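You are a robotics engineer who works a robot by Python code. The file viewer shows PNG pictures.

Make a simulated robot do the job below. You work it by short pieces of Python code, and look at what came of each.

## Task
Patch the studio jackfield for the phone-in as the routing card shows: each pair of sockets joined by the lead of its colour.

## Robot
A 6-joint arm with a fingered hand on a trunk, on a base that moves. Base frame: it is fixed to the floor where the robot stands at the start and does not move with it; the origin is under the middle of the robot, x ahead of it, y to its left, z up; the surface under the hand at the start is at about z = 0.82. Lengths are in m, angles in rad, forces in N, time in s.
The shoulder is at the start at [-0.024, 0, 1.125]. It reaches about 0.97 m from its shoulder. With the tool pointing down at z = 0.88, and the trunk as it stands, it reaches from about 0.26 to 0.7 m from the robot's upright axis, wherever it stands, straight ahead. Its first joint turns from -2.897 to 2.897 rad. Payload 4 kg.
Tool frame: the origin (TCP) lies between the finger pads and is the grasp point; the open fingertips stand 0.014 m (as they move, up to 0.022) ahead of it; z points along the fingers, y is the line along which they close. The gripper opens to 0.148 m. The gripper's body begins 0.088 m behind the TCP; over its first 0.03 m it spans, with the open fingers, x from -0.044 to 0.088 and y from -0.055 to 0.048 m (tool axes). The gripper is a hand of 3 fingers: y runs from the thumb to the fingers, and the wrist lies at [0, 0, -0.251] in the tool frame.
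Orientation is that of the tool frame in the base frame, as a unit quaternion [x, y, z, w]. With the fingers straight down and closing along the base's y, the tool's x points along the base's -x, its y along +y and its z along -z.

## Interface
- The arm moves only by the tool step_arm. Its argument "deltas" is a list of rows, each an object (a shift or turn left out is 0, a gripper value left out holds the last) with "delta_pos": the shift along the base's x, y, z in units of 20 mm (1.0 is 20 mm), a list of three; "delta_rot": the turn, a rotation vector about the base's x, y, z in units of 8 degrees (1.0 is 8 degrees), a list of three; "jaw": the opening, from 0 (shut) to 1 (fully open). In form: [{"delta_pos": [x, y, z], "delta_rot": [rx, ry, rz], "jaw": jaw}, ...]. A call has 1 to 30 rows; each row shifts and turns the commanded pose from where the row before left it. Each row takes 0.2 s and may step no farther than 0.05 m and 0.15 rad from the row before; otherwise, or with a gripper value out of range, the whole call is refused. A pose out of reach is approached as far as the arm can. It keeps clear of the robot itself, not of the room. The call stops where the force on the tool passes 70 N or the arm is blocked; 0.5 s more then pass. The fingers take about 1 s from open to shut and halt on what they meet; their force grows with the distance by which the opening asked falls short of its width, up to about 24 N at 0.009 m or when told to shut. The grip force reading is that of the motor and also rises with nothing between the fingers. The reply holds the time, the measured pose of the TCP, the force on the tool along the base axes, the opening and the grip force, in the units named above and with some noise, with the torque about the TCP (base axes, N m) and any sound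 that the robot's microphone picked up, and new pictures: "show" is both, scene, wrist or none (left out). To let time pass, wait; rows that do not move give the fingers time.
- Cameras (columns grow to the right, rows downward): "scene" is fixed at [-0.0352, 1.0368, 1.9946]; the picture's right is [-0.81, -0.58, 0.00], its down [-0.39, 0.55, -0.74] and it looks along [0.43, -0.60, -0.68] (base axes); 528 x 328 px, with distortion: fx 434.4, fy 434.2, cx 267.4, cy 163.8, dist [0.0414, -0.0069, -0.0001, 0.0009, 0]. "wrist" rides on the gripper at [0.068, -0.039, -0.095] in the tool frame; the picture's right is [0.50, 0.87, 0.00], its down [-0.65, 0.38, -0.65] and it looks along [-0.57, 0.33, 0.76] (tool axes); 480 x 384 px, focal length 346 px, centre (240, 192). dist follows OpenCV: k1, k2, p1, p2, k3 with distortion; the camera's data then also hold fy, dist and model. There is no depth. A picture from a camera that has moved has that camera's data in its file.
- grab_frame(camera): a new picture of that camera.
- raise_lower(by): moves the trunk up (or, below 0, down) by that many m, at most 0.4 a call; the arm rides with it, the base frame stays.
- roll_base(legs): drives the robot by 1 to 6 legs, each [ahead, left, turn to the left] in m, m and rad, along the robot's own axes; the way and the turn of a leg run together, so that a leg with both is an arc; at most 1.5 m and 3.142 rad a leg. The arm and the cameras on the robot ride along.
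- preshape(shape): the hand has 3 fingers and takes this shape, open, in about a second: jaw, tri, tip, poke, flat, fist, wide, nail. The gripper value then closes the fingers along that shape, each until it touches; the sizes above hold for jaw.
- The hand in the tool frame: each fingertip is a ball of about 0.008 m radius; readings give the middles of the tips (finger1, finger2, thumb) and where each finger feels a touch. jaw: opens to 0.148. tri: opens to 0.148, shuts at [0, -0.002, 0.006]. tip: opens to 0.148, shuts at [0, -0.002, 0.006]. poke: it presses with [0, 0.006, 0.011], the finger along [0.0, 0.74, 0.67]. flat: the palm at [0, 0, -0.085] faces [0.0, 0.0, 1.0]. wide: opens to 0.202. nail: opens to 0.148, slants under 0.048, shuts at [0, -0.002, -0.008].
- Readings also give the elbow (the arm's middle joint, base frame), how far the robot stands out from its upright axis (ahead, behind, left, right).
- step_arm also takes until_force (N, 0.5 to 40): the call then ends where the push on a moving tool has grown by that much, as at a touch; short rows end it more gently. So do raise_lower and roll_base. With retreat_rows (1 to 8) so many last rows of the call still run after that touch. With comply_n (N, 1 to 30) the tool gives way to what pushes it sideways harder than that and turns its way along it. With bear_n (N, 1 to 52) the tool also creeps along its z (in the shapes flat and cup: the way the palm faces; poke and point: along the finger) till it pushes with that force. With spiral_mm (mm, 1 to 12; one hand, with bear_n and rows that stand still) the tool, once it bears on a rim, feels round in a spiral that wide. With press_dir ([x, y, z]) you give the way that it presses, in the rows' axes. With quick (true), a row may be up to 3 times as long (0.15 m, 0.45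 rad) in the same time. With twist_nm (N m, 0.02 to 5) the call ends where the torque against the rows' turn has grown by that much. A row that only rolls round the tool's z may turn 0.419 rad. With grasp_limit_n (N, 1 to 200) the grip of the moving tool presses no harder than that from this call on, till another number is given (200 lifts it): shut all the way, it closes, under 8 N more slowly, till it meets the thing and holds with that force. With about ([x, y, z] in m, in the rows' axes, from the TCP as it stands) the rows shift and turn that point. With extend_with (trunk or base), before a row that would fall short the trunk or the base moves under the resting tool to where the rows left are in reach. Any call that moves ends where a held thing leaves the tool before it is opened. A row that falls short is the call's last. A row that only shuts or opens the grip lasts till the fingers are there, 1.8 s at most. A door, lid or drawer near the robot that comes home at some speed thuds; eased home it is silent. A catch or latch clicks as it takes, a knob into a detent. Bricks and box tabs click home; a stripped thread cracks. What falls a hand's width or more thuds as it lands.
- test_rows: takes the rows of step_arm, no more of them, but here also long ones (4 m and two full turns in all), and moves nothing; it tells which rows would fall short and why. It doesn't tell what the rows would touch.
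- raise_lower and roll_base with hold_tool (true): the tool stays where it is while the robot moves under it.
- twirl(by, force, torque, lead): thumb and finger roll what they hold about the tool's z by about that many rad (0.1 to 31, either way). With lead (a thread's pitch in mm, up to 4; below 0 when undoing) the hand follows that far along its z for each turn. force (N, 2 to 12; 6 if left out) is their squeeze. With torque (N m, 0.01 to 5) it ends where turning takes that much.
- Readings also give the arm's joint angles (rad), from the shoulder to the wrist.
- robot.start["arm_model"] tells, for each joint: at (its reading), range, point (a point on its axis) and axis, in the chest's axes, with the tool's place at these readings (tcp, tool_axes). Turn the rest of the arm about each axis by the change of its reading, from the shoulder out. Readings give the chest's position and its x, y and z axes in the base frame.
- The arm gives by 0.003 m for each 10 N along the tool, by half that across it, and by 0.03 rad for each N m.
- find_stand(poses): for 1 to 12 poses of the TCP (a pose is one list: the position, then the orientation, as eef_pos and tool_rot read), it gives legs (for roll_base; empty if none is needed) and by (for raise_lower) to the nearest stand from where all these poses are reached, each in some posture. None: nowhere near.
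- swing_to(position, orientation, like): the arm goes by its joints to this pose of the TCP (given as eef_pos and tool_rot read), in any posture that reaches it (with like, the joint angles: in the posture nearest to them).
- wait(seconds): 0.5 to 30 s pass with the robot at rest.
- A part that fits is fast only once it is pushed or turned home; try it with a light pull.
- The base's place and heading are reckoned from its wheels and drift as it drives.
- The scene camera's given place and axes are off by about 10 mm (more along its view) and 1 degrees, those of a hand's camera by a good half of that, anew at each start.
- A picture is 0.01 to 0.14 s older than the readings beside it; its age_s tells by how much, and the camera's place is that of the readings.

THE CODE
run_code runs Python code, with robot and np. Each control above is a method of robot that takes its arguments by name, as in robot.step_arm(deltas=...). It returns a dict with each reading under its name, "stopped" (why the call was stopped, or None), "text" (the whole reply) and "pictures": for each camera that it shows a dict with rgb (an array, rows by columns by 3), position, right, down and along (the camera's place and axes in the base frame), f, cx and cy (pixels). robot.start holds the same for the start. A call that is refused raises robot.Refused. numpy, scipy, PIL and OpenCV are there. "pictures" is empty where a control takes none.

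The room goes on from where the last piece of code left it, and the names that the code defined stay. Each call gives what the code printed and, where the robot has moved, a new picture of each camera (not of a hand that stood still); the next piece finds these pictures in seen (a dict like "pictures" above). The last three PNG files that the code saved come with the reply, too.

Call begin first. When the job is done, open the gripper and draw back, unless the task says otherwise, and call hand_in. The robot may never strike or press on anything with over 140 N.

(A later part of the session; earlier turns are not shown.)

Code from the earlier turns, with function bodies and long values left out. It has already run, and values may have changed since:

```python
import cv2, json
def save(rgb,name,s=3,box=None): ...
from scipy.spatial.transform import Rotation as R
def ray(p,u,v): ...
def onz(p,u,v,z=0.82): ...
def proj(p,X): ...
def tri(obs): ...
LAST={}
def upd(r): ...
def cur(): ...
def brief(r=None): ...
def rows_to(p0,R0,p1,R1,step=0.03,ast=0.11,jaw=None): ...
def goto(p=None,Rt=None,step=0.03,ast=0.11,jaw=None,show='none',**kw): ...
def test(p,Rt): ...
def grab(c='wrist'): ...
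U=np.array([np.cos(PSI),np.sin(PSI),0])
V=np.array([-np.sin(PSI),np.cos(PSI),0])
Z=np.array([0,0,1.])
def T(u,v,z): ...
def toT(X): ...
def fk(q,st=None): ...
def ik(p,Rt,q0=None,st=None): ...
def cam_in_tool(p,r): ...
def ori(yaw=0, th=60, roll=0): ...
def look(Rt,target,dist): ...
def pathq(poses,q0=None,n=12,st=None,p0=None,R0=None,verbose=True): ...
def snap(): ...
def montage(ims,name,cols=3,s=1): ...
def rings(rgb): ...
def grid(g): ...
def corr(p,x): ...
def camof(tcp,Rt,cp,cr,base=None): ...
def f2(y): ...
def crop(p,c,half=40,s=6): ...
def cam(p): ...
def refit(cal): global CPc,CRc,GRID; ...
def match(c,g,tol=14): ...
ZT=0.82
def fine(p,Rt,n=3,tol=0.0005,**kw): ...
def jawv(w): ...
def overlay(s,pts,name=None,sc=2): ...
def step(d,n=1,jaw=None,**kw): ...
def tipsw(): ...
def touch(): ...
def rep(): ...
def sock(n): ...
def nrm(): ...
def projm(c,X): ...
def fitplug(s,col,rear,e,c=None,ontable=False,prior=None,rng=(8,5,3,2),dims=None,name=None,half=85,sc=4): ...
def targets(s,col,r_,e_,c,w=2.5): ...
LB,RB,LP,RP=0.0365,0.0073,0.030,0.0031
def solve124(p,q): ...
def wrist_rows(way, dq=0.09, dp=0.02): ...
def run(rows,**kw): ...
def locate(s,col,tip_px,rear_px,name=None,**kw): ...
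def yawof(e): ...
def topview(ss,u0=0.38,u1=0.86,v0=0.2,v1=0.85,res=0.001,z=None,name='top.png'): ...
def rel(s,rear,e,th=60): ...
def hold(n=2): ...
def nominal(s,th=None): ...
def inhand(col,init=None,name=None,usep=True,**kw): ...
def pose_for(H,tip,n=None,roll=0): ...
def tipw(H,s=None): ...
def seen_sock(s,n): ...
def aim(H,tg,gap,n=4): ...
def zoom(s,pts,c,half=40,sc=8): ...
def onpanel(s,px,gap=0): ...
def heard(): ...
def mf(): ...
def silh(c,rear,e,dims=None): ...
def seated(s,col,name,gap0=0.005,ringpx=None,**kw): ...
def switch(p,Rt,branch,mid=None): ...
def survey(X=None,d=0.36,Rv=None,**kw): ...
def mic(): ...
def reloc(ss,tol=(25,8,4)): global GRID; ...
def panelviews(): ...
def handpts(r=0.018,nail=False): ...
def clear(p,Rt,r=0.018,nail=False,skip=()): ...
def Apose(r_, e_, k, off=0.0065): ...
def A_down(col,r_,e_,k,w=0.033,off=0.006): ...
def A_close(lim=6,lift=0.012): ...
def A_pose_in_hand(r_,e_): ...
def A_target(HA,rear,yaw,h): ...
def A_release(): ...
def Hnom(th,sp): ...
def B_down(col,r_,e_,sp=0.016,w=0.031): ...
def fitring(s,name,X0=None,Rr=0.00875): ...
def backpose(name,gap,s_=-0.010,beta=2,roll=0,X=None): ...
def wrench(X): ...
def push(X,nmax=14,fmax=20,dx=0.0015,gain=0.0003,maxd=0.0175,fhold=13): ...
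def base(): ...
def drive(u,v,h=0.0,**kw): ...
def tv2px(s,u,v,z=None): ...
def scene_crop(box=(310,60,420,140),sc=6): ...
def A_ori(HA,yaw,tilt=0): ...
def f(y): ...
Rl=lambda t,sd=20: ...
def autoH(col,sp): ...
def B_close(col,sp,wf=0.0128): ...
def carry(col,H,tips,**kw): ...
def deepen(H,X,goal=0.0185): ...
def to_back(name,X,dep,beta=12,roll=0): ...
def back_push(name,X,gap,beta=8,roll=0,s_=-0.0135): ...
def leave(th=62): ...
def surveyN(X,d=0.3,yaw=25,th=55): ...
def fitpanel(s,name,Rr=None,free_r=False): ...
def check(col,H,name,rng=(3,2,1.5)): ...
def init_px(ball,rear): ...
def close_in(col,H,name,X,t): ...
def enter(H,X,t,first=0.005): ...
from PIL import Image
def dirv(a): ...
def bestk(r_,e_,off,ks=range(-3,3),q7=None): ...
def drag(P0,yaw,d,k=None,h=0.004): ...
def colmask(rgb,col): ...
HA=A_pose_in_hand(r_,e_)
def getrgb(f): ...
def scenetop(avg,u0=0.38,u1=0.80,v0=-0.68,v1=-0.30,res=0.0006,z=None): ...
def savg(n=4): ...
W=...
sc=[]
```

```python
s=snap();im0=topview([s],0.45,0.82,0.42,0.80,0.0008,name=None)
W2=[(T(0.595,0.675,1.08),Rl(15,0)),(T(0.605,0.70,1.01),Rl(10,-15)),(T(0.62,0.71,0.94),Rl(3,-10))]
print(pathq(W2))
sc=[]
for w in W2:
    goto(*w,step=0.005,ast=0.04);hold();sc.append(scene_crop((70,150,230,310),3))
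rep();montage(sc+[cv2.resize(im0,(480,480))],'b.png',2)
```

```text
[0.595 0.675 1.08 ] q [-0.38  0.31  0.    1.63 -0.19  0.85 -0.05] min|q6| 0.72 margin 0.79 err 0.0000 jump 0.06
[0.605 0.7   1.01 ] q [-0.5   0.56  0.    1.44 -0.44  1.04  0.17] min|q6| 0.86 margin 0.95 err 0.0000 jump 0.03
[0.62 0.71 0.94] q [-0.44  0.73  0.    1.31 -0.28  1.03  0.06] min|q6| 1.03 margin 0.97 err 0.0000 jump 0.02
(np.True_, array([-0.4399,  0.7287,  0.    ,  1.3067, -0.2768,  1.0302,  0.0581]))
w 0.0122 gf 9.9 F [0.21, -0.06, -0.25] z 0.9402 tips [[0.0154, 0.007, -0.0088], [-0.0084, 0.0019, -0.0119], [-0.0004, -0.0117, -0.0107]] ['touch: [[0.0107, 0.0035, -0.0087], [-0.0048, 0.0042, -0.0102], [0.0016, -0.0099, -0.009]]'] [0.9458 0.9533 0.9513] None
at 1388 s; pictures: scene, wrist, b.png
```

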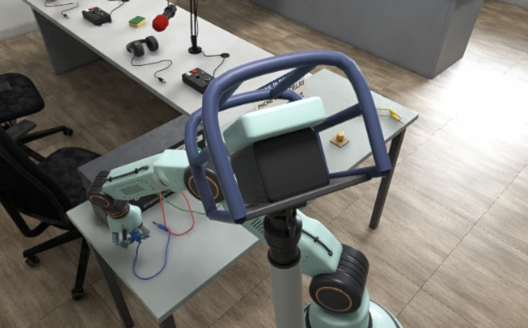

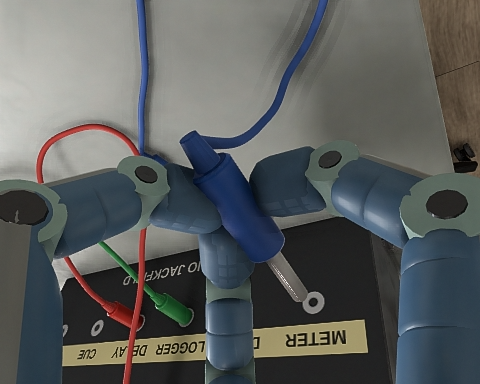

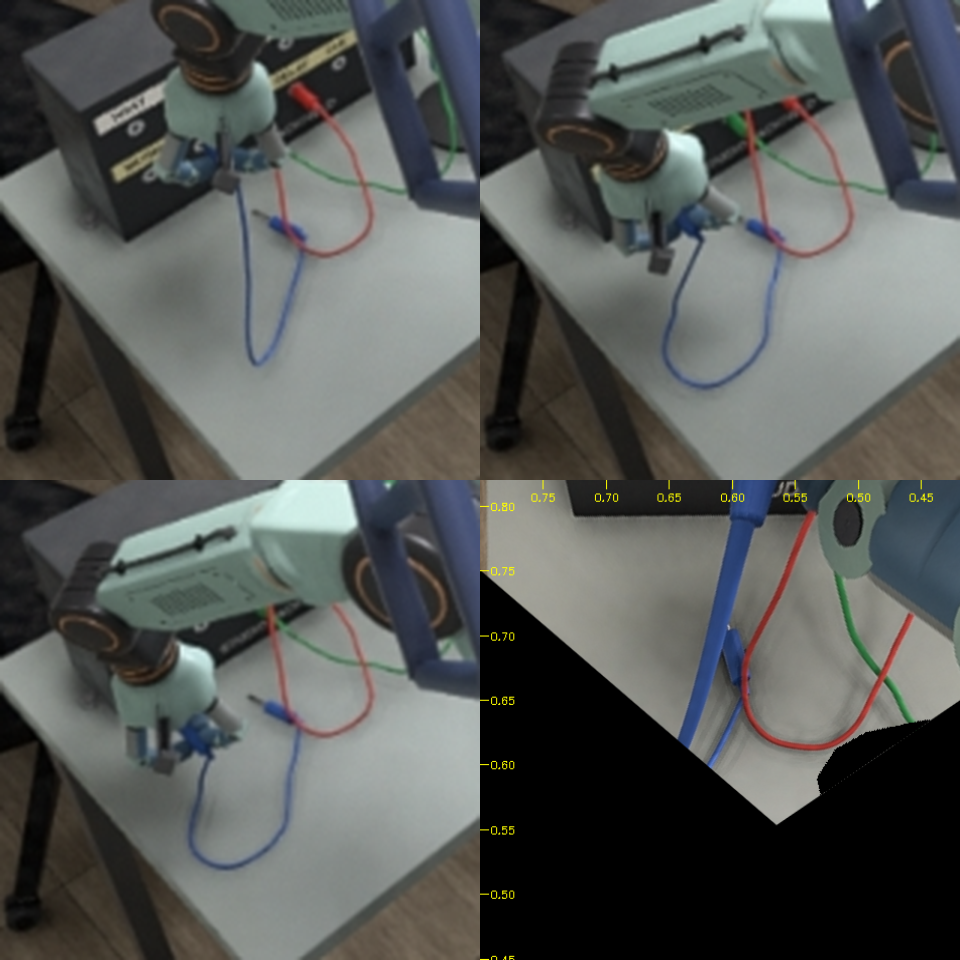

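```python
w=A_target(HA,T(0.645,0.705,0),0,0.05);print(pathq([w]));goto(*w,step=0.005,ast=0.04)
goto(*A_target(HA,T(0.645,0.705,0),0,0.016),step=0.004,until_force=3);hold();rep()
b=A_release()
upd(robot.preshape(shape='tri'))
goto(cur()[0]+Z*0.1-U*0.03,None)
ss=panelviews();reloc(ss)
s=survey(T(0.62,0.62,ZT),0.34,ori(0,10,-90))
topview([s],0.42,0.82,0.40,0.82,0.0006);
```

```text
[0.6646 0.6989 0.87  ] q [-0.32  0.91  0.    1.13 -0.05  0.97 -0.18] min|q6| 0.97 margin 0.98 err 0.0000 jump 0.02
(np.True_, array([-0.3193,  0.9132,  0.    ,  1.1297, -0.0502,  0.9732, -0.178 ]))
w 0.0128 gf 10.1 F [0.12, -0.25, -0.25] z 0.8356 tips [[0.0151, 0.006, -0.0077], [-0.0079, 0.0014, -0.012], [-0.0004, -0.0117, -0.0107]] ['touch: [[0.0107, 0.0038, -0.009], [-0.0037, 0.0033, -0.0094], [0.0026, -0.0103, -0.0094]]'] [0.8434 0.8476 0.8463] None
[0.7734, 0.5798, 0.8212] touch
[0.6487 0.6475 1.0661] q [-0.31  0.37  0.    1.6  -0.24  0.69  0.45] min|q6| 0.69 margin 0.96 err 0.0000 jump 0.07
[0.5811 0.5582 1.04  ] q [-0.15  0.2   0.    1.95 -0.16  0.49 -0.6 ] min|q6| 0.49 margin 0.61 err 0.0000 jump 0.09
reloc [8, 7] rms 0.54 [0.7929 0.5155 0.9387 0.013 ] shift [-0.0014  0.0058  0.0009  0.0132]
at 1415 s; pictures: scene, wrist, a.png, top.png
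```

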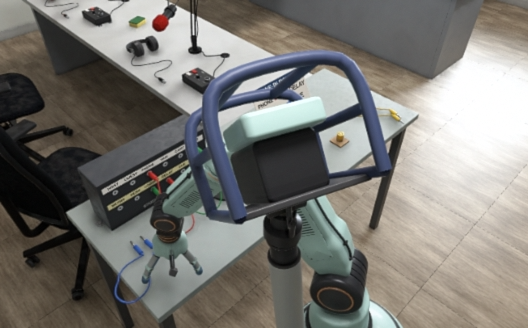

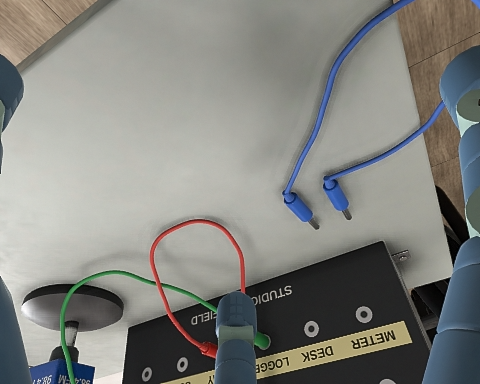

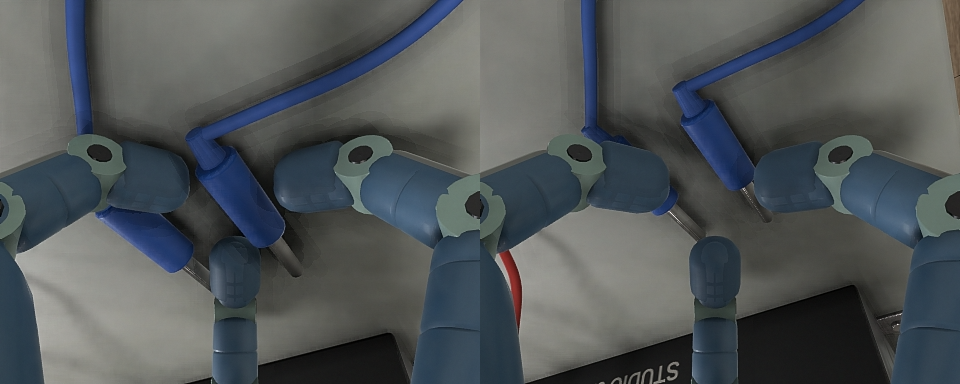

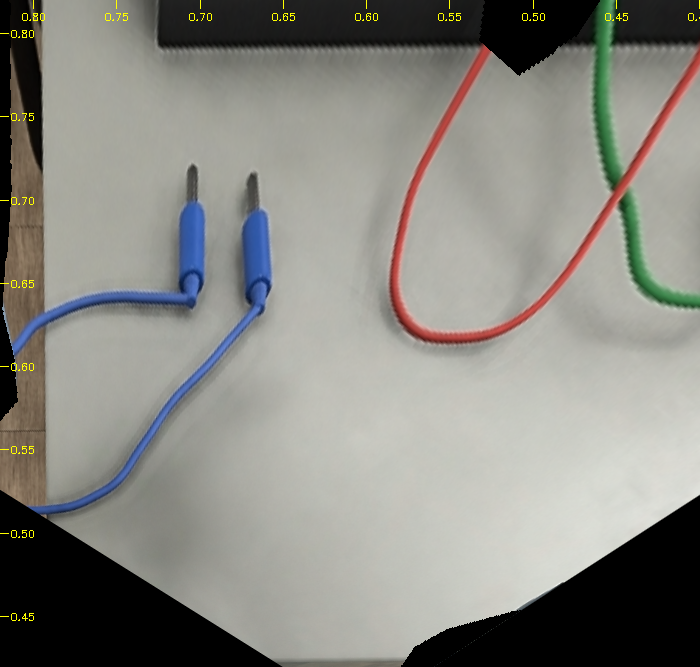

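```python
def dragarc(P0,yaw,C,ang,k=None,shift=None):
    e=dirv(yaw);k=bestk(P0,e,0.002) if k is None else k
    p,Rt,l=Apose(P0-e*LB/2,e,k,0.002)
    if LAST['shape']!='tri':upd(robot.preshape(shape='tri'))
    step(Z*0,1,jaw=0.0,grasp_limit_n=5)
    goto(np.r_[p[:2],0.92],Rt);fine(np.r_[p[:2],ZT+0.014+0.014],Rt,step=0.012,until_force=4)
    a=snap()['rgb']
    step(-Z*0.016,14,until_force=2.0);print(LAST['stopped']);step(Z*0,3,bear_n=2);rep()
    N=26;rel=p-C;rel[2]=0;shift=np.zeros(3) if shift is None else shift
    P=[R.from_euler('z',ang*i/N,degrees=True).apply(rel)+shift*i/N for i in range(N+1)]
    upd(robot.step_arm(deltas=[{'delta_pos':list((P[i+1]-P[i])/0.02),'delta_rot':[0,0,ang/N/8]} for i in range(N)],bear_n=2));rep()
    b=snap()['rgb'];montage([a,b],'a.png',2)
    step(Z*0.04,8);step(Z*0,1,jaw=0.3,grasp_limit_n=200)
dragarc(T(0.565,0.7255,ZT),-34,T(0.635,0.663,ZT),50,shift=-V*0.01)
s=survey(T(0.60,0.66,ZT),0.34,ori(0,10,-90))
topview([s],0.40,0.82,0.46,0.86,0.0006);
```

```text
stopped in row 13: the force on the tool changed by as much as was asked; the commanded pose now lies on the row's line, as far along as the tool got
w 0.0001 gf 5.2 F [-0.13, -0.22, 1.43] z 0.836 tips [[0.0062, 0.0025, 0.0057], [-0.0045, 0.0031, 0.0075], [0.0003, -0.0057, 0.0053]] [] [0.8303 0.8285 0.8307] None
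w 0.0001 gf 5.0 F [1.4, 0.3, 1.9] z 0.8356 tips [[0.0055, 0.0029, 0.0068], [-0.0045, 0.0031, 0.0075], [0.0003, -0.0057, 0.0053]] [] [0.8288 0.8281 0.8303] None
at 1446 s; pictures: scene, wrist, a.png, top.png
```

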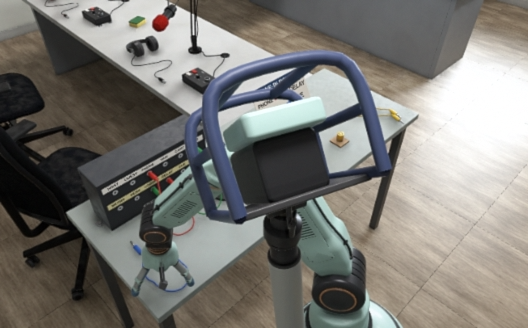

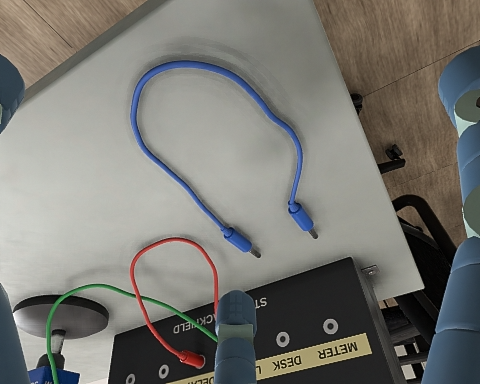

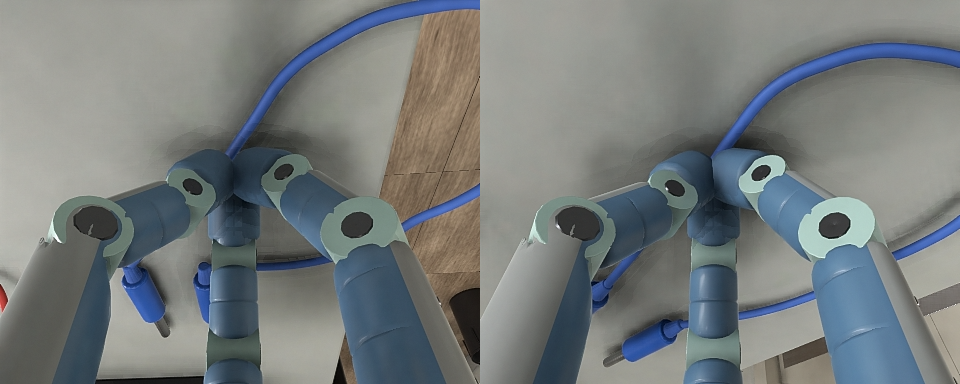

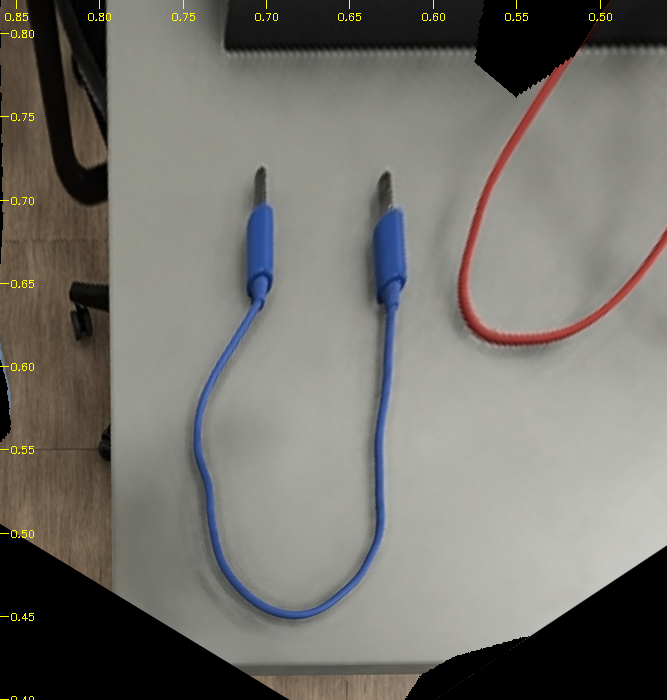

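```python
r1,e1,info=locate(s,'b',(259,256),(228,232))
step(Z*0,1,jaw=jawv(0.04))
switch(T(0.64,0.62,1.02),ori(0,64),-1)
TH=56
r_,e_=B_down('b',r1,e1,0.016)
```

```text
rear [0.6409 0.6285 0.8273] yaw 3.7 len 0.0675 61 0.17
switch to [-0.33  0.39  0.    2.23  0.46 -0.76  0.81] 15 every row is in reach
[-0.326, 0.389, 0.0, 2.234, 0.454, -0.766, 0.819]
[0.6416 0.6285 0.8273] 3.9844721487100694 50 0.28
w 0.0311 gf 0.2 F [0.4, 0.1, 0.0] z 0.8422 tips [[0.0204, 0.0121, 0.0057], [-0.0198, 0.0122, 0.0062], [-0.0004, -0.0232, 0.006]] ['touch: [-, -, [-0.0049, -0.0245, 0.0157]]'] [0.8587 0.8295 0.829 ] stopped in row 10: the force on the tool changed by as much as was asked; the commanded pose now lies on the row's line, as far along as the tool got
at 1461 s; pictures: scene, wrist, a.png
```

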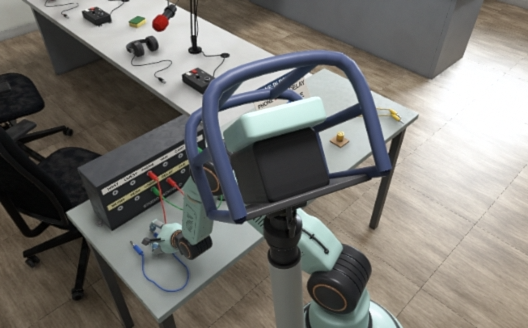

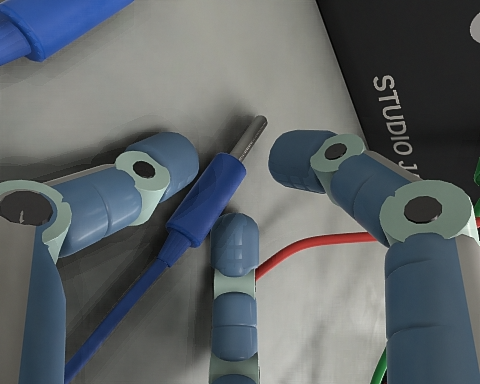

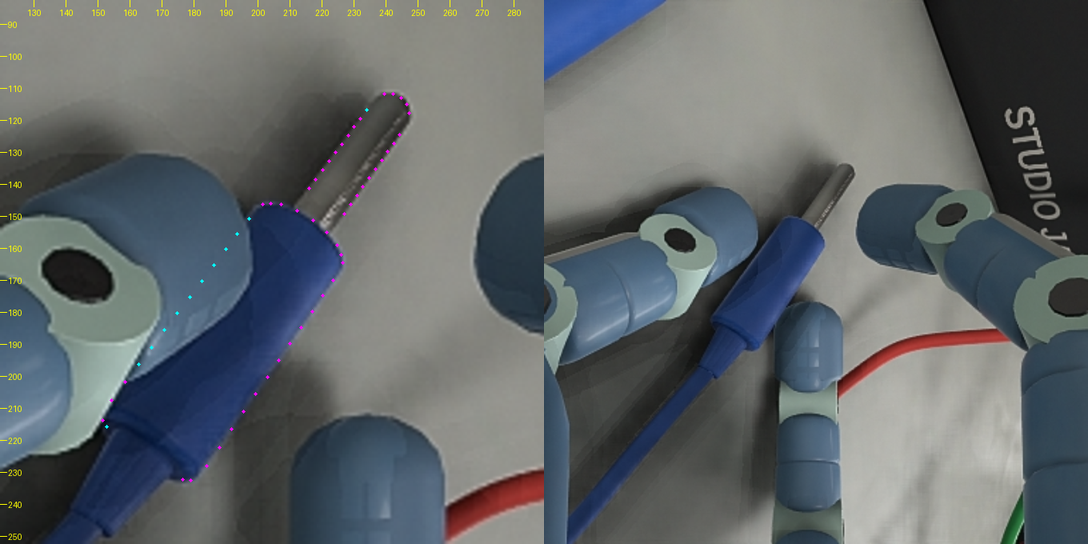

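```python
H=B_close('b',0.016)
for ro in (0,-10,-20,-30):
    w=pose_for(H,sock('CUE')+nrm()*0.015,n=nrm(),roll=ro);print(ro,clear(*w,r=0.016),ik(*w)[0].round(2))
```

```text
w 0.0155 gf 1.0 F [-1.55, 1.13, 5.0] z 0.8359 tips [[0.0111, 0.0055, 0.0045], [-0.0125, 0.0097, 0.0047], [0.0, -0.0133, 0.0042]] ['touch: [-, [-0.0099, 0.0045, 0.006], [-0.0037, -0.0119, 0.0105]]'] [0.8437 0.8283 0.8281] None
w 0.0145 gf 2.5 F [-0.23, 0.03, -0.34] z 0.8475 tips [[0.009, 0.0047, 0.0047], [-0.0115, 0.0088, 0.0062], [0.0004, -0.0138, 0.0064]] ['touch: [-, [-0.0087, 0.0035, 0.0065], [-0.0021, -0.0101, 0.0053]]'] [0.8533 0.8394 0.8385] None
tips(s,lat,up) [[24.1, -0.3, 16.5], [16.8, -13.4, 2.0], [16.6, 12.1, 2.0]] pitch -1.4 yaw 0.3 tip [ 0.0516  0.0001 -0.0117] n 37 0.35 gf 3.2 w 0.0145
0 {'mic': 17, 'panel': 14, 'table': 72, 'LOGGER': 75, 'TAPE': 45, 'DELAY': 16, 'PHONE': 41} [ 0.15  0.74  0.    1.79 -0.28 -0.54  1.22]
-10 {'mic': 20, 'panel': 14, 'table': 67, 'LOGGER': 73, 'TAPE': 51, 'DELAY': 15, 'PHONE': 26} [ 0.11  0.74  0.    1.8  -0.01 -0.55  0.86]
-20 {'mic': 24, 'panel': 14, 'table': 63, 'LOGGER': 55, 'TAPE': 48, 'DELAY': 16, 'PHONE': 18} [ 0.06  0.76  0.    1.81  0.23 -0.6   0.53]
-30 {'mic': 29, 'panel': 14, 'table': 58, 'LOGGER': 37, 'TAPE': 47, 'DELAY': 19, 'PHONE': 21} [ 0.01  0.78  0.    1.8   0.41 -0.69  0.26]
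at 1471 s; pictures: scene, wrist, a.png
```

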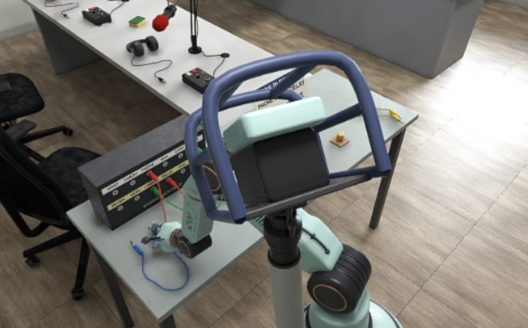

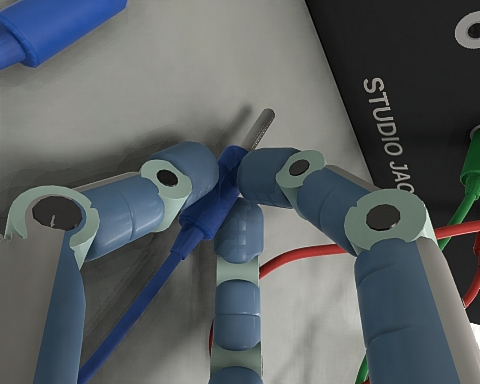

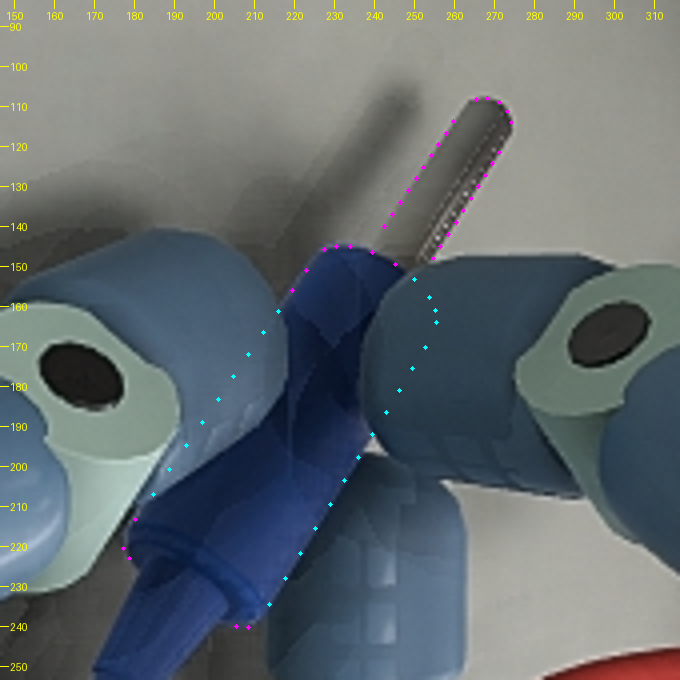

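```python
cu=toT(sock('CUE'));print(cu)
H=carry('b',H,[(T(0.70,0.625,0.88),2,0),(T(0.66,0.60,0.95),0,0),(T(0.66,0.50,0.96),-5,-5),(T(0.68,0.435,0.94),-5,-10)])
Image.fromarray(scene_crop((70,140,250,320),4)).save('b.png')
```

```text
[0.7942 0.4189 0.901 ]
{'mic': 205, 'panel': 121, 'table': 51, 'LOGGER': 95, 'TAPE': 260, 'DELAY': 140, 'PHONE': 108}
tips(s,lat,up) [[25.0, -1.7, 16.0], [16.4, -14.0, 1.6], [15.1, 12.0, 1.6]] pitch 0.9 yaw -2.1 tip [ 0.0513 -0.0016 -0.0096] n 39 0.18 gf 3.0 w 0.0151
{'mic': 214, 'panel': 160, 'table': 121, 'LOGGER': 130, 'TAPE': 247, 'DELAY': 159, 'PHONE': 114}
tips(s,lat,up) [[25.4, -1.1, 16.3], [15.9, -13.4, 2.4], [14.9, 12.6, 2.4]] pitch 3.8 yaw -1.3 tip [ 0.0516 -0.0014 -0.0077] n 41 0.71 gf 2.3 w 0.0151
{'mic': 134, 'panel': 160, 'table': 131, 'LOGGER': 132, 'TAPE': 177, 'DELAY': 128, 'PHONE': 110}
tips(s,lat,up) [[25.8, -1.2, 15.4], [16.6, -14.9, 1.8], [15.3, 12.5, 1.8]] pitch 6.1 yaw -0.1 tip [ 0.0516 -0.0004 -0.0052] n 38 0.66 gf 2.8 w 0.0144
{'mic': 68, 'panel': 140, 'table': 109, 'LOGGER': 135, 'TAPE': 118, 'DELAY': 105, 'PHONE': 124}
tips(s,lat,up) [[26.2, -0.7, 15.7], [16.4, -14.5, 2.3], [15.2, 13.0, 2.3]] pitch 7.9 yaw 0.2 tip [ 0.0517 -0.0005 -0.0042] n 40 0.65 gf 3.5 w 0.0144
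at 1491 s; pictures: scene, wrist, b.png
```

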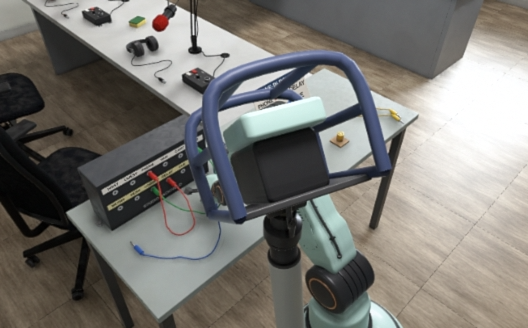

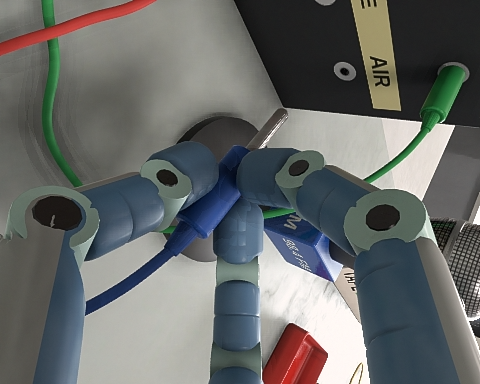

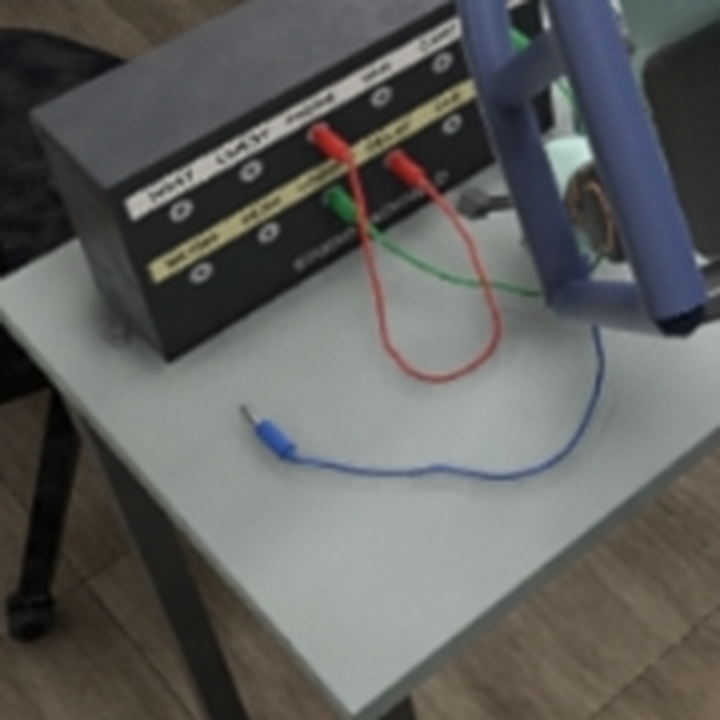

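```python
H=carry('b',H,[(sock('CUE')-nrm()*0.055+Z*0.015,0,-10),(sock('CUE')-nrm()*0.009,0,-10)],until_force=4)
H,X,t,s=check('b',H,'CUE')
```

```text
{'mic': 23, 'panel': 81, 'table': 86, 'LOGGER': 106, 'TAPE': 67, 'DELAY': 60, 'PHONE': 79}
tips(s,lat,up) [[26.7, -1.7, 14.6], [17.1, -15.4, 1.2], [15.6, 12.1, 1.2]] pitch 7.8 yaw -0.4 tip [ 0.051  -0.0002 -0.0032] n 39 0.33 gf 2.7 w 0.0144
{'mic': 20, 'panel': 34, 'table': 70, 'LOGGER': 83, 'TAPE': 57, 'DELAY': 27, 'PHONE': 35}
tips(s,lat,up) [[26.5, -2.4, 14.2], [16.8, -14.4, 0.6], [14.8, 12.0, 0.6]] pitch 7.8 yaw -2.1 tip [ 0.0511 -0.0009 -0.003 ] n 35 0.53 gf 3.1 w 0.0137
tips(s,lat,up) [[26.6, -2.3, 14.6], [16.8, -14.3, 1.0], [14.7, 12.1, 1.0]] pitch 8.3 yaw -2.1 tip [ 0.0511 -0.001  -0.003 ] n 31 0.39 gf 3.2 w 0.0137
ring [ 0.0016  0.0014 -0.0014] 36 0.1 tip-ring [-0.0101 -0.0016  0.0014] dir [-0.0001 -0.0294  0.0034] F [ 0.2369 -0.0818 -0.25  ]
at 1500 s; pictures: scene, wrist, a.png
```

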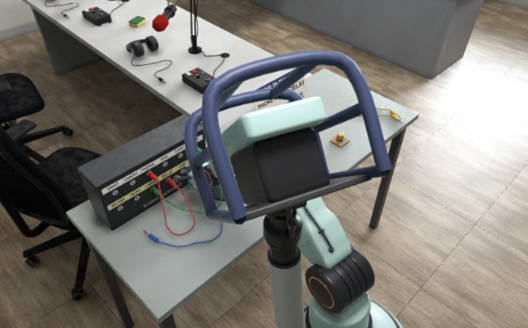

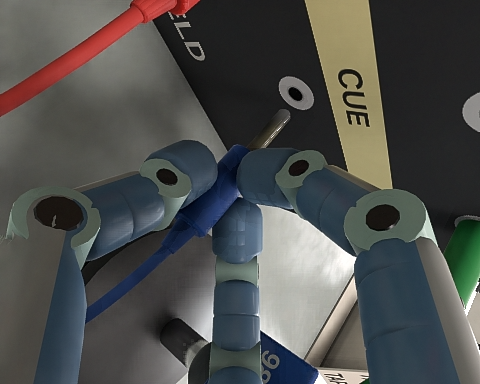

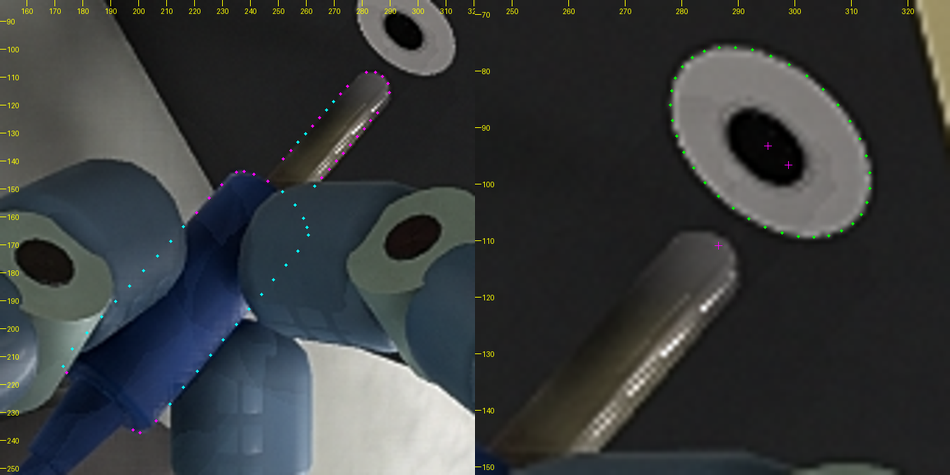

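```python
H,X,t,ok=close_in('b',H,'CUE',X,t);print(ok)
if ok:dep=enter(H,X,t);print(dep)
```

```text
tips(s,lat,up) [[26.6, -2.1, 14.5], [16.5, -14.7, 1.0], [14.6, 12.2, 1.0]] pitch 8.1 yaw -3.1 tip [ 0.051  -0.0019 -0.0031] n 34 0.35 gf 2.8 w 0.0144
ring [ 0.0008  0.0005 -0.0007] 33 0.1 tip-ring [-0.0037 -0.0008 -0.0017] dir [-0.0005 -0.0468  0.0027] F [-0.1028  0.4897 -0.62  ]
tips(s,lat,up) [[26.7, -2.2, 14.3], [16.6, -14.8, 0.8], [14.6, 12.1, 0.8]] pitch 8.3 yaw -3.2 tip [ 0.051  -0.0018 -0.0027] n 33 0.31 gf 3.0 w 0.0144
ring [ 0.0006  0.001  -0.0008] 32 0.09 tip-ring [-0.0037 -0.0006  0.0013] dir [-0.0005 -0.047   0.007 ] F [ 0.2792  0.1485 -0.11  ]
tips(s,lat,up) [[26.8, -0.5, 15.7], [15.7, -14.4, 2.7], [13.9, 12.8, 2.7]] pitch 10.1 yaw -1.4 tip [ 0.0514 -0.002  -0.0027] n 22 0.28 gf 2.9 w 0.0154
ring [ 0.0012  0.0005 -0.0011] 32 0.11 tip-ring [-0.0032  0.0006  0.    ] dir [-0.0005 -0.0121  0.0329] F [ 0.1982 -0.5142  0.42  ]
True
depth [0.0043 0.001  0.001 ] [-0.0725  0.0689 -0.39  ] gf 3.1 
depth [ 0.0095  0.0003 -0.0004] [-2.0761 -0.137   0.3   ] gf 3.0 
depth [0.016  0.0001 0.0009] [-3.3107 -0.1524  1.29  ] gf 4.0 
depth [ 0.0192 -0.0007  0.0021] [-2.6193 -0.6444  1.08  ] gf 5.5 
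0.01921630563349864
at 1517 s; pictures: scene, wrist, a.png, b.png
```

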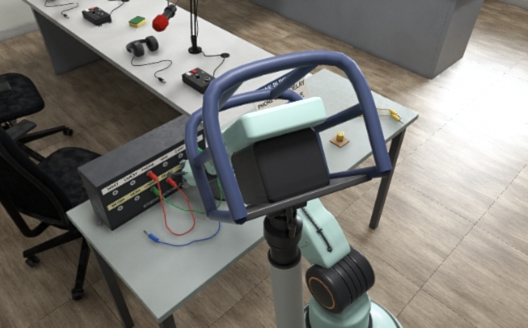

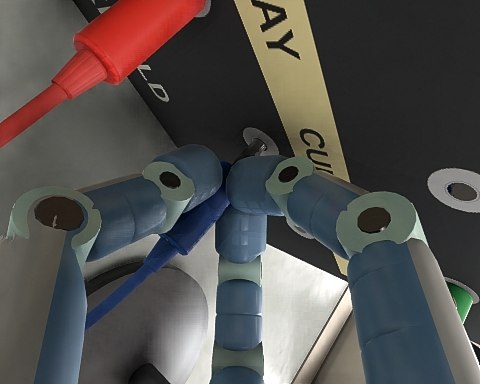

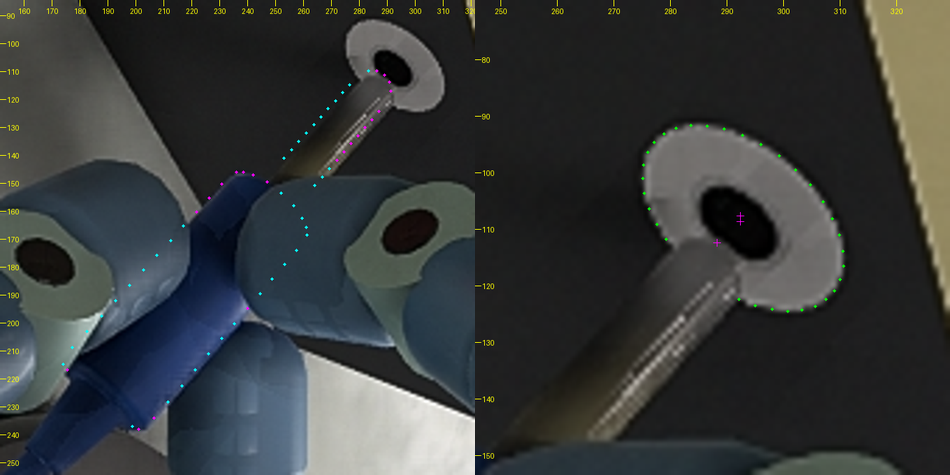

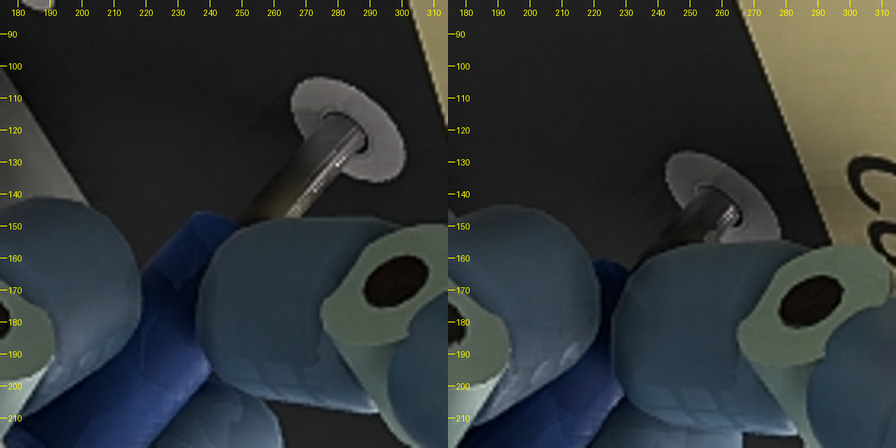

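```python
def depthfit(s,col,X,d0):
    best=[]
    n=nrm()
    pri=lambda r_,e_:list((np.cross(n,(r_+e_*(LB+LP)-X)))/0.0007)+list((e_-n)/0.04)
    for d in (d0-0.006,d0-0.003,d0):
        r_,e_,info=fitplug(s,col,X+n*(d-LB-LP),n,prior=pri,rng=(6,4,2))
        dep=(r_+e_*(LB+LP)-X)@n;best.append((info['n'],dep,info));print('init',round(d,4),'depth',round(dep,4),info['n'],info['rms'])
    b=max(best,key=lambda b:b[0]);Image.fromarray(b[2]['im']).save('a.png');return b[1]
s=snap();dep=depthfit(s,'b',X,0.016);rep()
```

```text
init 0.01 depth 0.0105 20 0.47
init 0.013 depth 0.0137 20 0.54
init 0.016 depth 0.018 16 0.66
w 0.0144 gf 4.2 F [-2.54, 0.15, 1.65] z 0.9118 tips [[0.0077, 0.0042, 0.0031], [-0.0101, 0.0087, 0.0053], [0.0, -0.0141, 0.0054]] ['touch: [-, [-0.01, 0.003, 0.0076], [-0.004, -0.0102, 0.0068]]'] [0.9161 0.9072 0.901 ] None
at 1517 s; pictures: scene, wrist, a.png
```

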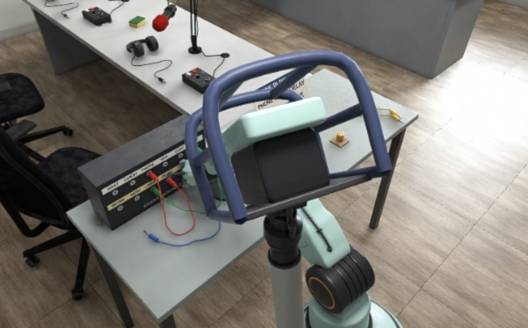

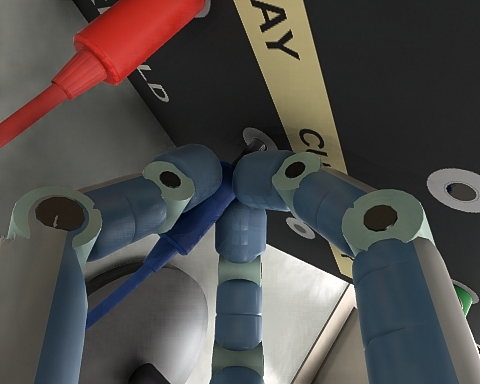

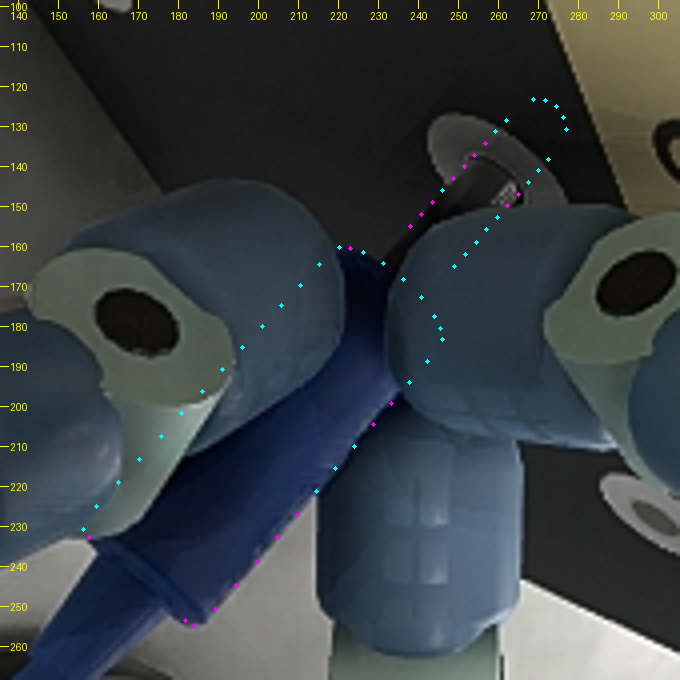

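```python
step(Z*0,1,jaw=jawv(0.009),grasp_limit_n=6.5);hold();rep()
step(nrm()*0.0045-Z*0.0005,5,until_force=4);hold();rep()
s=snap();dep=depthfit(s,'b',X,0.016);print(clear(*cur(),0.016))
```

```text
w 0.013 gf 6.6 F [-2.52, 0.68, 1.56] z 0.9117 tips [[0.0045, 0.0031, 0.0023], [-0.0101, 0.0087, 0.0053], [0.0, -0.0131, 0.0054]] ['touch: [[0.0004, 0.0036, 0.0096], [-0.0103, 0.0043, 0.0084], [-0.0036, -0.0084, 0.0067]]'] [0.9142 0.9071 0.9014] None
w 0.0126 gf 6.3 F [-1.95, 0.18, 3.15] z 0.9116 tips [[0.0036, 0.0029, 0.0021], [-0.0101, 0.0087, 0.0053], [0.0, -0.0131, 0.0054]] ['touch: [[-0.0006, 0.0034, 0.0094], [-0.0099, 0.0037, 0.0091], [-0.0041, -0.0087, 0.0069]]'] [0.9137 0.907  0.9013] None
init 0.01 depth 0.011 24 0.67
init 0.013 depth 0.0137 22 0.61
init 0.016 depth 0.0148 17 0.82
{'mic': 24, 'panel': 4, 'table': 70, 'LOGGER': 70, 'TAPE': 41, 'DELAY': 12, 'PHONE': 12}
at 1520 s; pictures: scene, wrist, a.png
```

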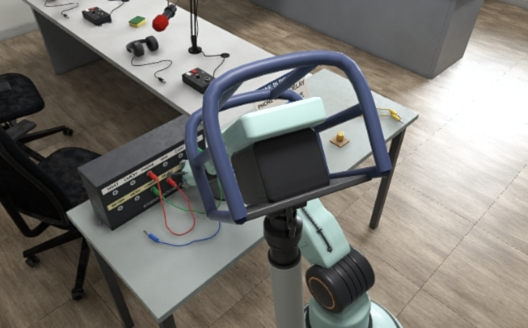

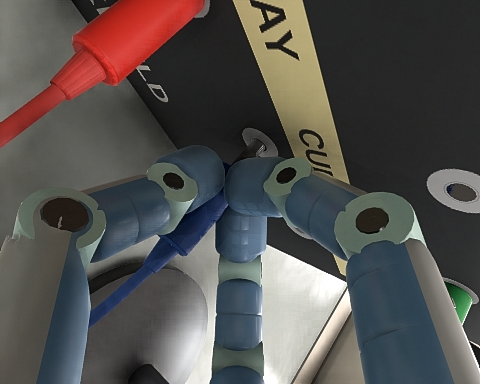

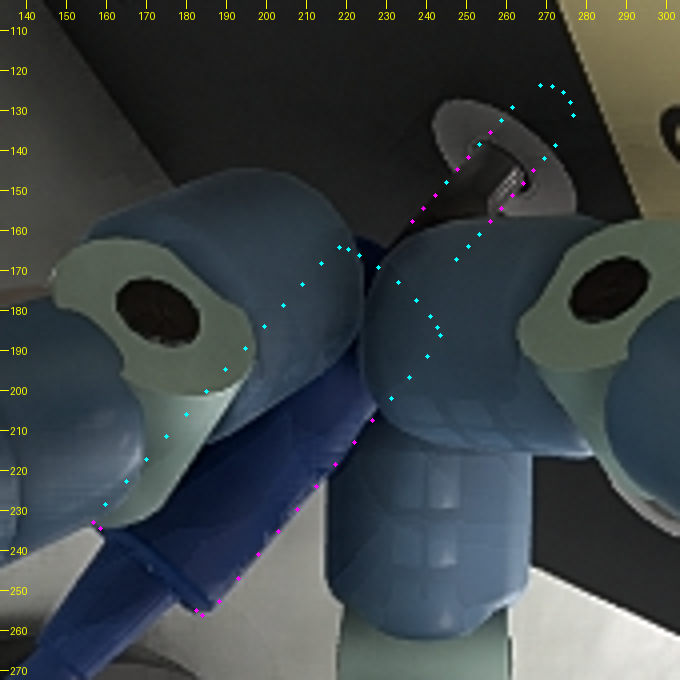

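```python
step(Z*0.0008,1);step(Z*0,1,jaw=jawv(0.02),grasp_limit_n=200);step(Z*0,1,jaw=jawv(0.03));hold();rep()
step(-nrm()*0.012+Z*0.002,4,until_force=3);hold();rep()
s=snap();dep=depthfit(s,'b',X,0.016)
for be in (4,6,8,12):
    for ro in (0,-10,-20):
        print(be,ro,clear(*backpose('CUE',0.019,-0.0135,be,ro,X),0.022,skip=['CUE']),clear(*backpose('CUE',-0.004,-0.0135,be,ro,X),0.012,skip=['CUE']))
```

```text
w 0.0299 gf 0.1 F [0.37, 0.22, 0.06] z 0.9107 tips [[0.0193, 0.0107, 0.0055], [-0.0197, 0.0121, 0.0059], [0.0, -0.0231, 0.0064]] [] [0.9231 0.9021 0.8947] None
w 0.03 gf 0.1 F [-0.26, 0.06, -0.25] z 0.9135 tips [[0.0193, 0.0107, 0.0055], [-0.0197, 0.0121, 0.0059], [0.0, -0.0231, 0.0064]] [] [0.9259 0.9049 0.8975] None
init 0.01 depth 0.0109 54 0.6
init 0.013 depth 0.01 53 0.53
init 0.016 depth 0.0126 41 0.55
4 0 {'mic': 17, 'panel': 57, 'table': 33, 'LOGGER': 85, 'TAPE': 63, 'DELAY': 31, 'PHONE': 102} {'mic': 18, 'panel': 35, 'table': 33, 'LOGGER': 82, 'TAPE': 60, 'DELAY': 25, 'PHONE': 81}
4 -10 {'mic': 14, 'panel': 57, 'table': 33, 'LOGGER': 89, 'TAPE': 68, 'DELAY': 35, 'PHONE': 102} {'mic': 19, 'panel': 35, 'table': 33, 'LOGGER': 82, 'TAPE': 66, 'DELAY': 29, 'PHONE': 82}
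4 -20 {'mic': 12, 'panel': 57, 'table': 32, 'LOGGER': 95, 'TAPE': 74, 'DELAY': 39, 'PHONE': 106} {'mic': 17, 'panel': 35, 'table': 32, 'LOGGER': 76, 'TAPE': 71, 'DELAY': 33, 'PHONE': 86}
6 0 {'mic': 17, 'panel': 57, 'table': 38, 'LOGGER': 85, 'TAPE': 62, 'DELAY': 32, 'PHONE': 99} {'mic': 18, 'panel': 35, 'table': 38, 'LOGGER': 82, 'TAPE': 59, 'DELAY': 25, 'PHONE': 78}
6 -10 {'mic': 15, 'panel': 57, 'table': 39, 'LOGGER': 89, 'TAPE': 68, 'DELAY': 35, 'PHONE': 99} {'mic': 20, 'panel': 35, 'table': 39, 'LOGGER': 81, 'TAPE': 65, 'DELAY': 29, 'PHONE': 78}
6 -20 {'mic': 11, 'panel': 57, 'table': 34, 'LOGGER': 94, 'TAPE': 74, 'DELAY': 39, 'PHONE': 103} {'mic': 17, 'panel': 35, 'table': 38, 'LOGGER': 74, 'TAPE': 70, 'DELAY': 33, 'PHONE': 82}
8 0 {'mic': 17, 'panel': 56, 'table': 42, 'LOGGER': 85, 'TAPE': 61, 'DELAY': 32, 'PHONE': 97} {'mic': 17, 'panel': 34, 'table': 42, 'LOGGER': 82, 'TAPE': 58, 'DELAY': 25, 'PHONE': 76}
8 -10 {'mic': 15, 'panel': 56, 'table': 42, 'LOGGER': 89, 'TAPE': 67, 'DELAY': 35, 'PHONE': 96} {'mic': 20, 'panel': 34, 'table': 42, 'LOGGER': 81, 'TAPE': 64, 'DELAY': 28, 'PHONE': 75}
8 -20 {'mic': 11, 'panel': 56, 'table': 35, 'LOGGER': 94, 'TAPE': 74, 'DELAY': 39, 'PHONE': 99} {'mic': 17, 'panel': 34, 'table': 41, 'LOGGER': 73, 'TAPE': 70, 'DELAY': 33, 'PHONE': 79}
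12 0 {'mic': 18, 'panel': 54, 'table': 50, 'LOGGER': 85, 'TAPE': 60, 'DELAY': 32, 'PHONE': 92} {'mic': 17, 'panel': 33, 'table': 50, 'LOGGER': 82, 'TAPE': 56, 'DELAY': 25, 'PHONE': 71}
12 -10 {'mic': 15, 'panel': 54, 'table': 45, 'LOGGER': 89, 'TAPE': 66, 'DELAY': 36, 'PHONE': 90} {'mic': 20, 'panel': 33, 'table': 50, 'LOGGER': 79, 'TAPE': 63, 'DELAY': 28, 'PHONE': 69}
12 -20 {'mic': 11, 'panel': 54, 'table': 38, 'LOGGER': 91, 'TAPE': 73, 'DELAY': 39, 'PHONE': 92} {'mic': 18, 'panel': 33, 'table': 44, 'LOGGER': 70, 'TAPE': 68, 'DELAY': 32, 'PHONE': 72}
at 1525 s; pictures: scene, wrist, a.png
```

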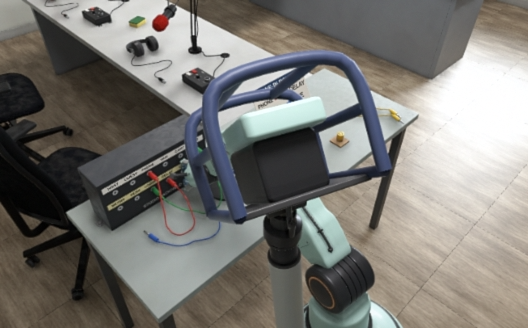

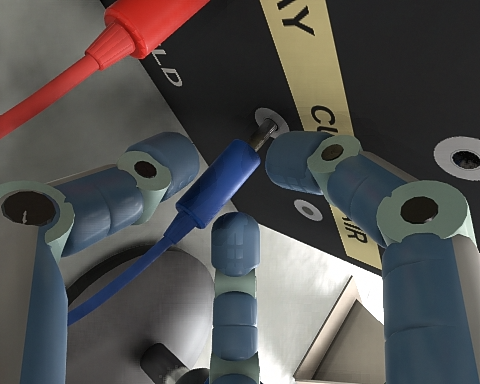

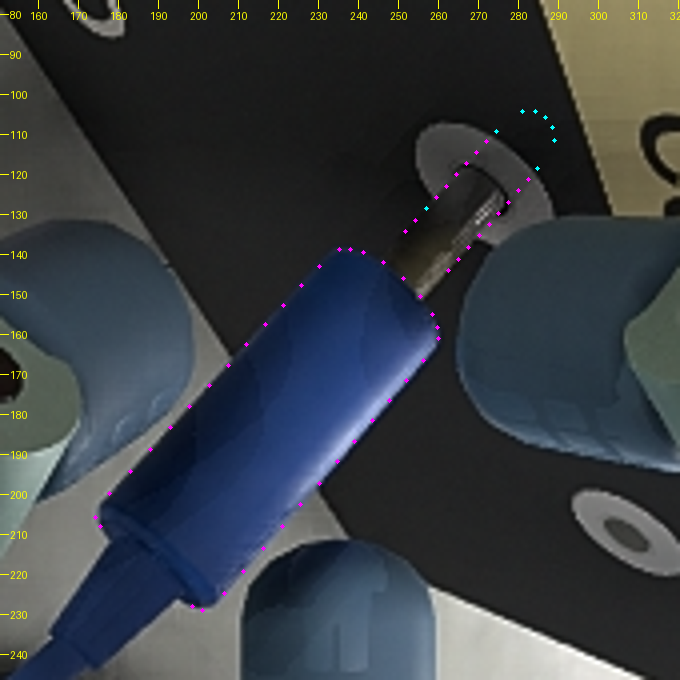

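```python
pT,R9=backpose('CUE',0.020,-0.0135,8,-4,X);print(pathq([(pT,R9)]))
p0,R0=cur()
for f in (0.25,0.5,0.75):print(clear(p0+(pT-p0)*f,R.from_rotvec((R9*R0.inv()).as_rotvec()*f)*R0,0.023,skip=['CUE']))
step(-nrm()*0.010,3,until_force=3)
ok=back_push('CUE',X,0.020,beta=8,roll=-4);print(ok)
```

```text
[0.7194 0.4185 0.9008] q [ 0.17  0.94  0.    1.94 -0.18 -1.3   1.02] min|q6| 0.37 margin 0.62 err 0.0000 jump 0.09
(np.True_, array([ 0.174 ,  0.9365,  0.    ,  1.94  , -0.1816, -1.3032,  1.0241]))
{'mic': 17, 'panel': 23, 'table': 64, 'LOGGER': 74, 'TAPE': 57, 'DELAY': 16, 'PHONE': 37}
{'mic': 15, 'panel': 34, 'table': 59, 'LOGGER': 78, 'TAPE': 57, 'DELAY': 22, 'PHONE': 57}
{'mic': 15, 'panel': 45, 'table': 54, 'LOGGER': 83, 'TAPE': 59, 'DELAY': 28, 'PHONE': 77}
{'mic': 16, 'panel': 57, 'table': 42, 'LOGGER': 87, 'TAPE': 64, 'DELAY': 34, 'PHONE': 97}
w 0.0 gf 5.0 F [-2.82, 0.68, -0.1] z 0.9023 tips [[0.0062, 0.0029, 0.0059], [-0.0088, 0.0069, 0.0069], [0.0002, -0.0093, 0.0069]] ['touch: [[0.001, 0.001, 0.0086], [-0.0046, 0.0016, 0.0105], [-0.0011, -0.0035, 0.0101]]'] [0.9082 0.898  0.8964] None
[ 0.      0.     -0.0005] [-4.9 -0.2  0.6] [0.01 0.08 0.03] 5.1 [] 
[ 0.0035  0.0011 -0.0009] [-3.5  0.2  0.2] [ 0.   -0.01 -0.02] 4.9 [] 
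[ 0.0047  0.0007 -0.0003] [-3.6  0.1 -0. ] [ 0.01 -0.01  0.01] 5.0 [] 
[ 0.006   0.0011 -0.0015] [-4.6  0.6 -0.1] [-0.    0.01 -0.05] 5.4 [] 
[ 0.0075  0.0006 -0.0013] [-7.6  0.2 -0.2] [-0.   -0.02 -0.01] 4.9 [] 
[ 0.008   0.0006 -0.0012] [-9.   0.2 -0.3] [-0.02 -0.   -0.03] 4.5 [] 
[ 0.0091 -0.0007 -0.0005] [-12.9   0.7   0.6] [ 0.04  0.03 -0.14] 6.9 [] 
[ 0.0113  0.0013 -0.0017] [-11.7   1.3   1.2] [-0.03  0.12 -0.09] 4.6 [] 
[ 0.0145  0.0007 -0.001 ] [-8.5  0.1  0.6] [ 0.02  0.1  -0.02] 4.8 [] 
[ 0.0162  0.0016 -0.0001] [-9.3  0.1  0.2] [-0.04  0.02 -0.02] 5.0 [] 
[ 0.0198  0.0008 -0.0002] [-9.3  0.3  0.3] [-0.03  0.02 -0.02] 4.5 ['heard: snap'] 
after [-9.7636  0.8286  0.04  ] []
after [-12.7406   0.6817  -0.15  ] []
True
at 1551 s; pictures: scene, wrist, a.png
```

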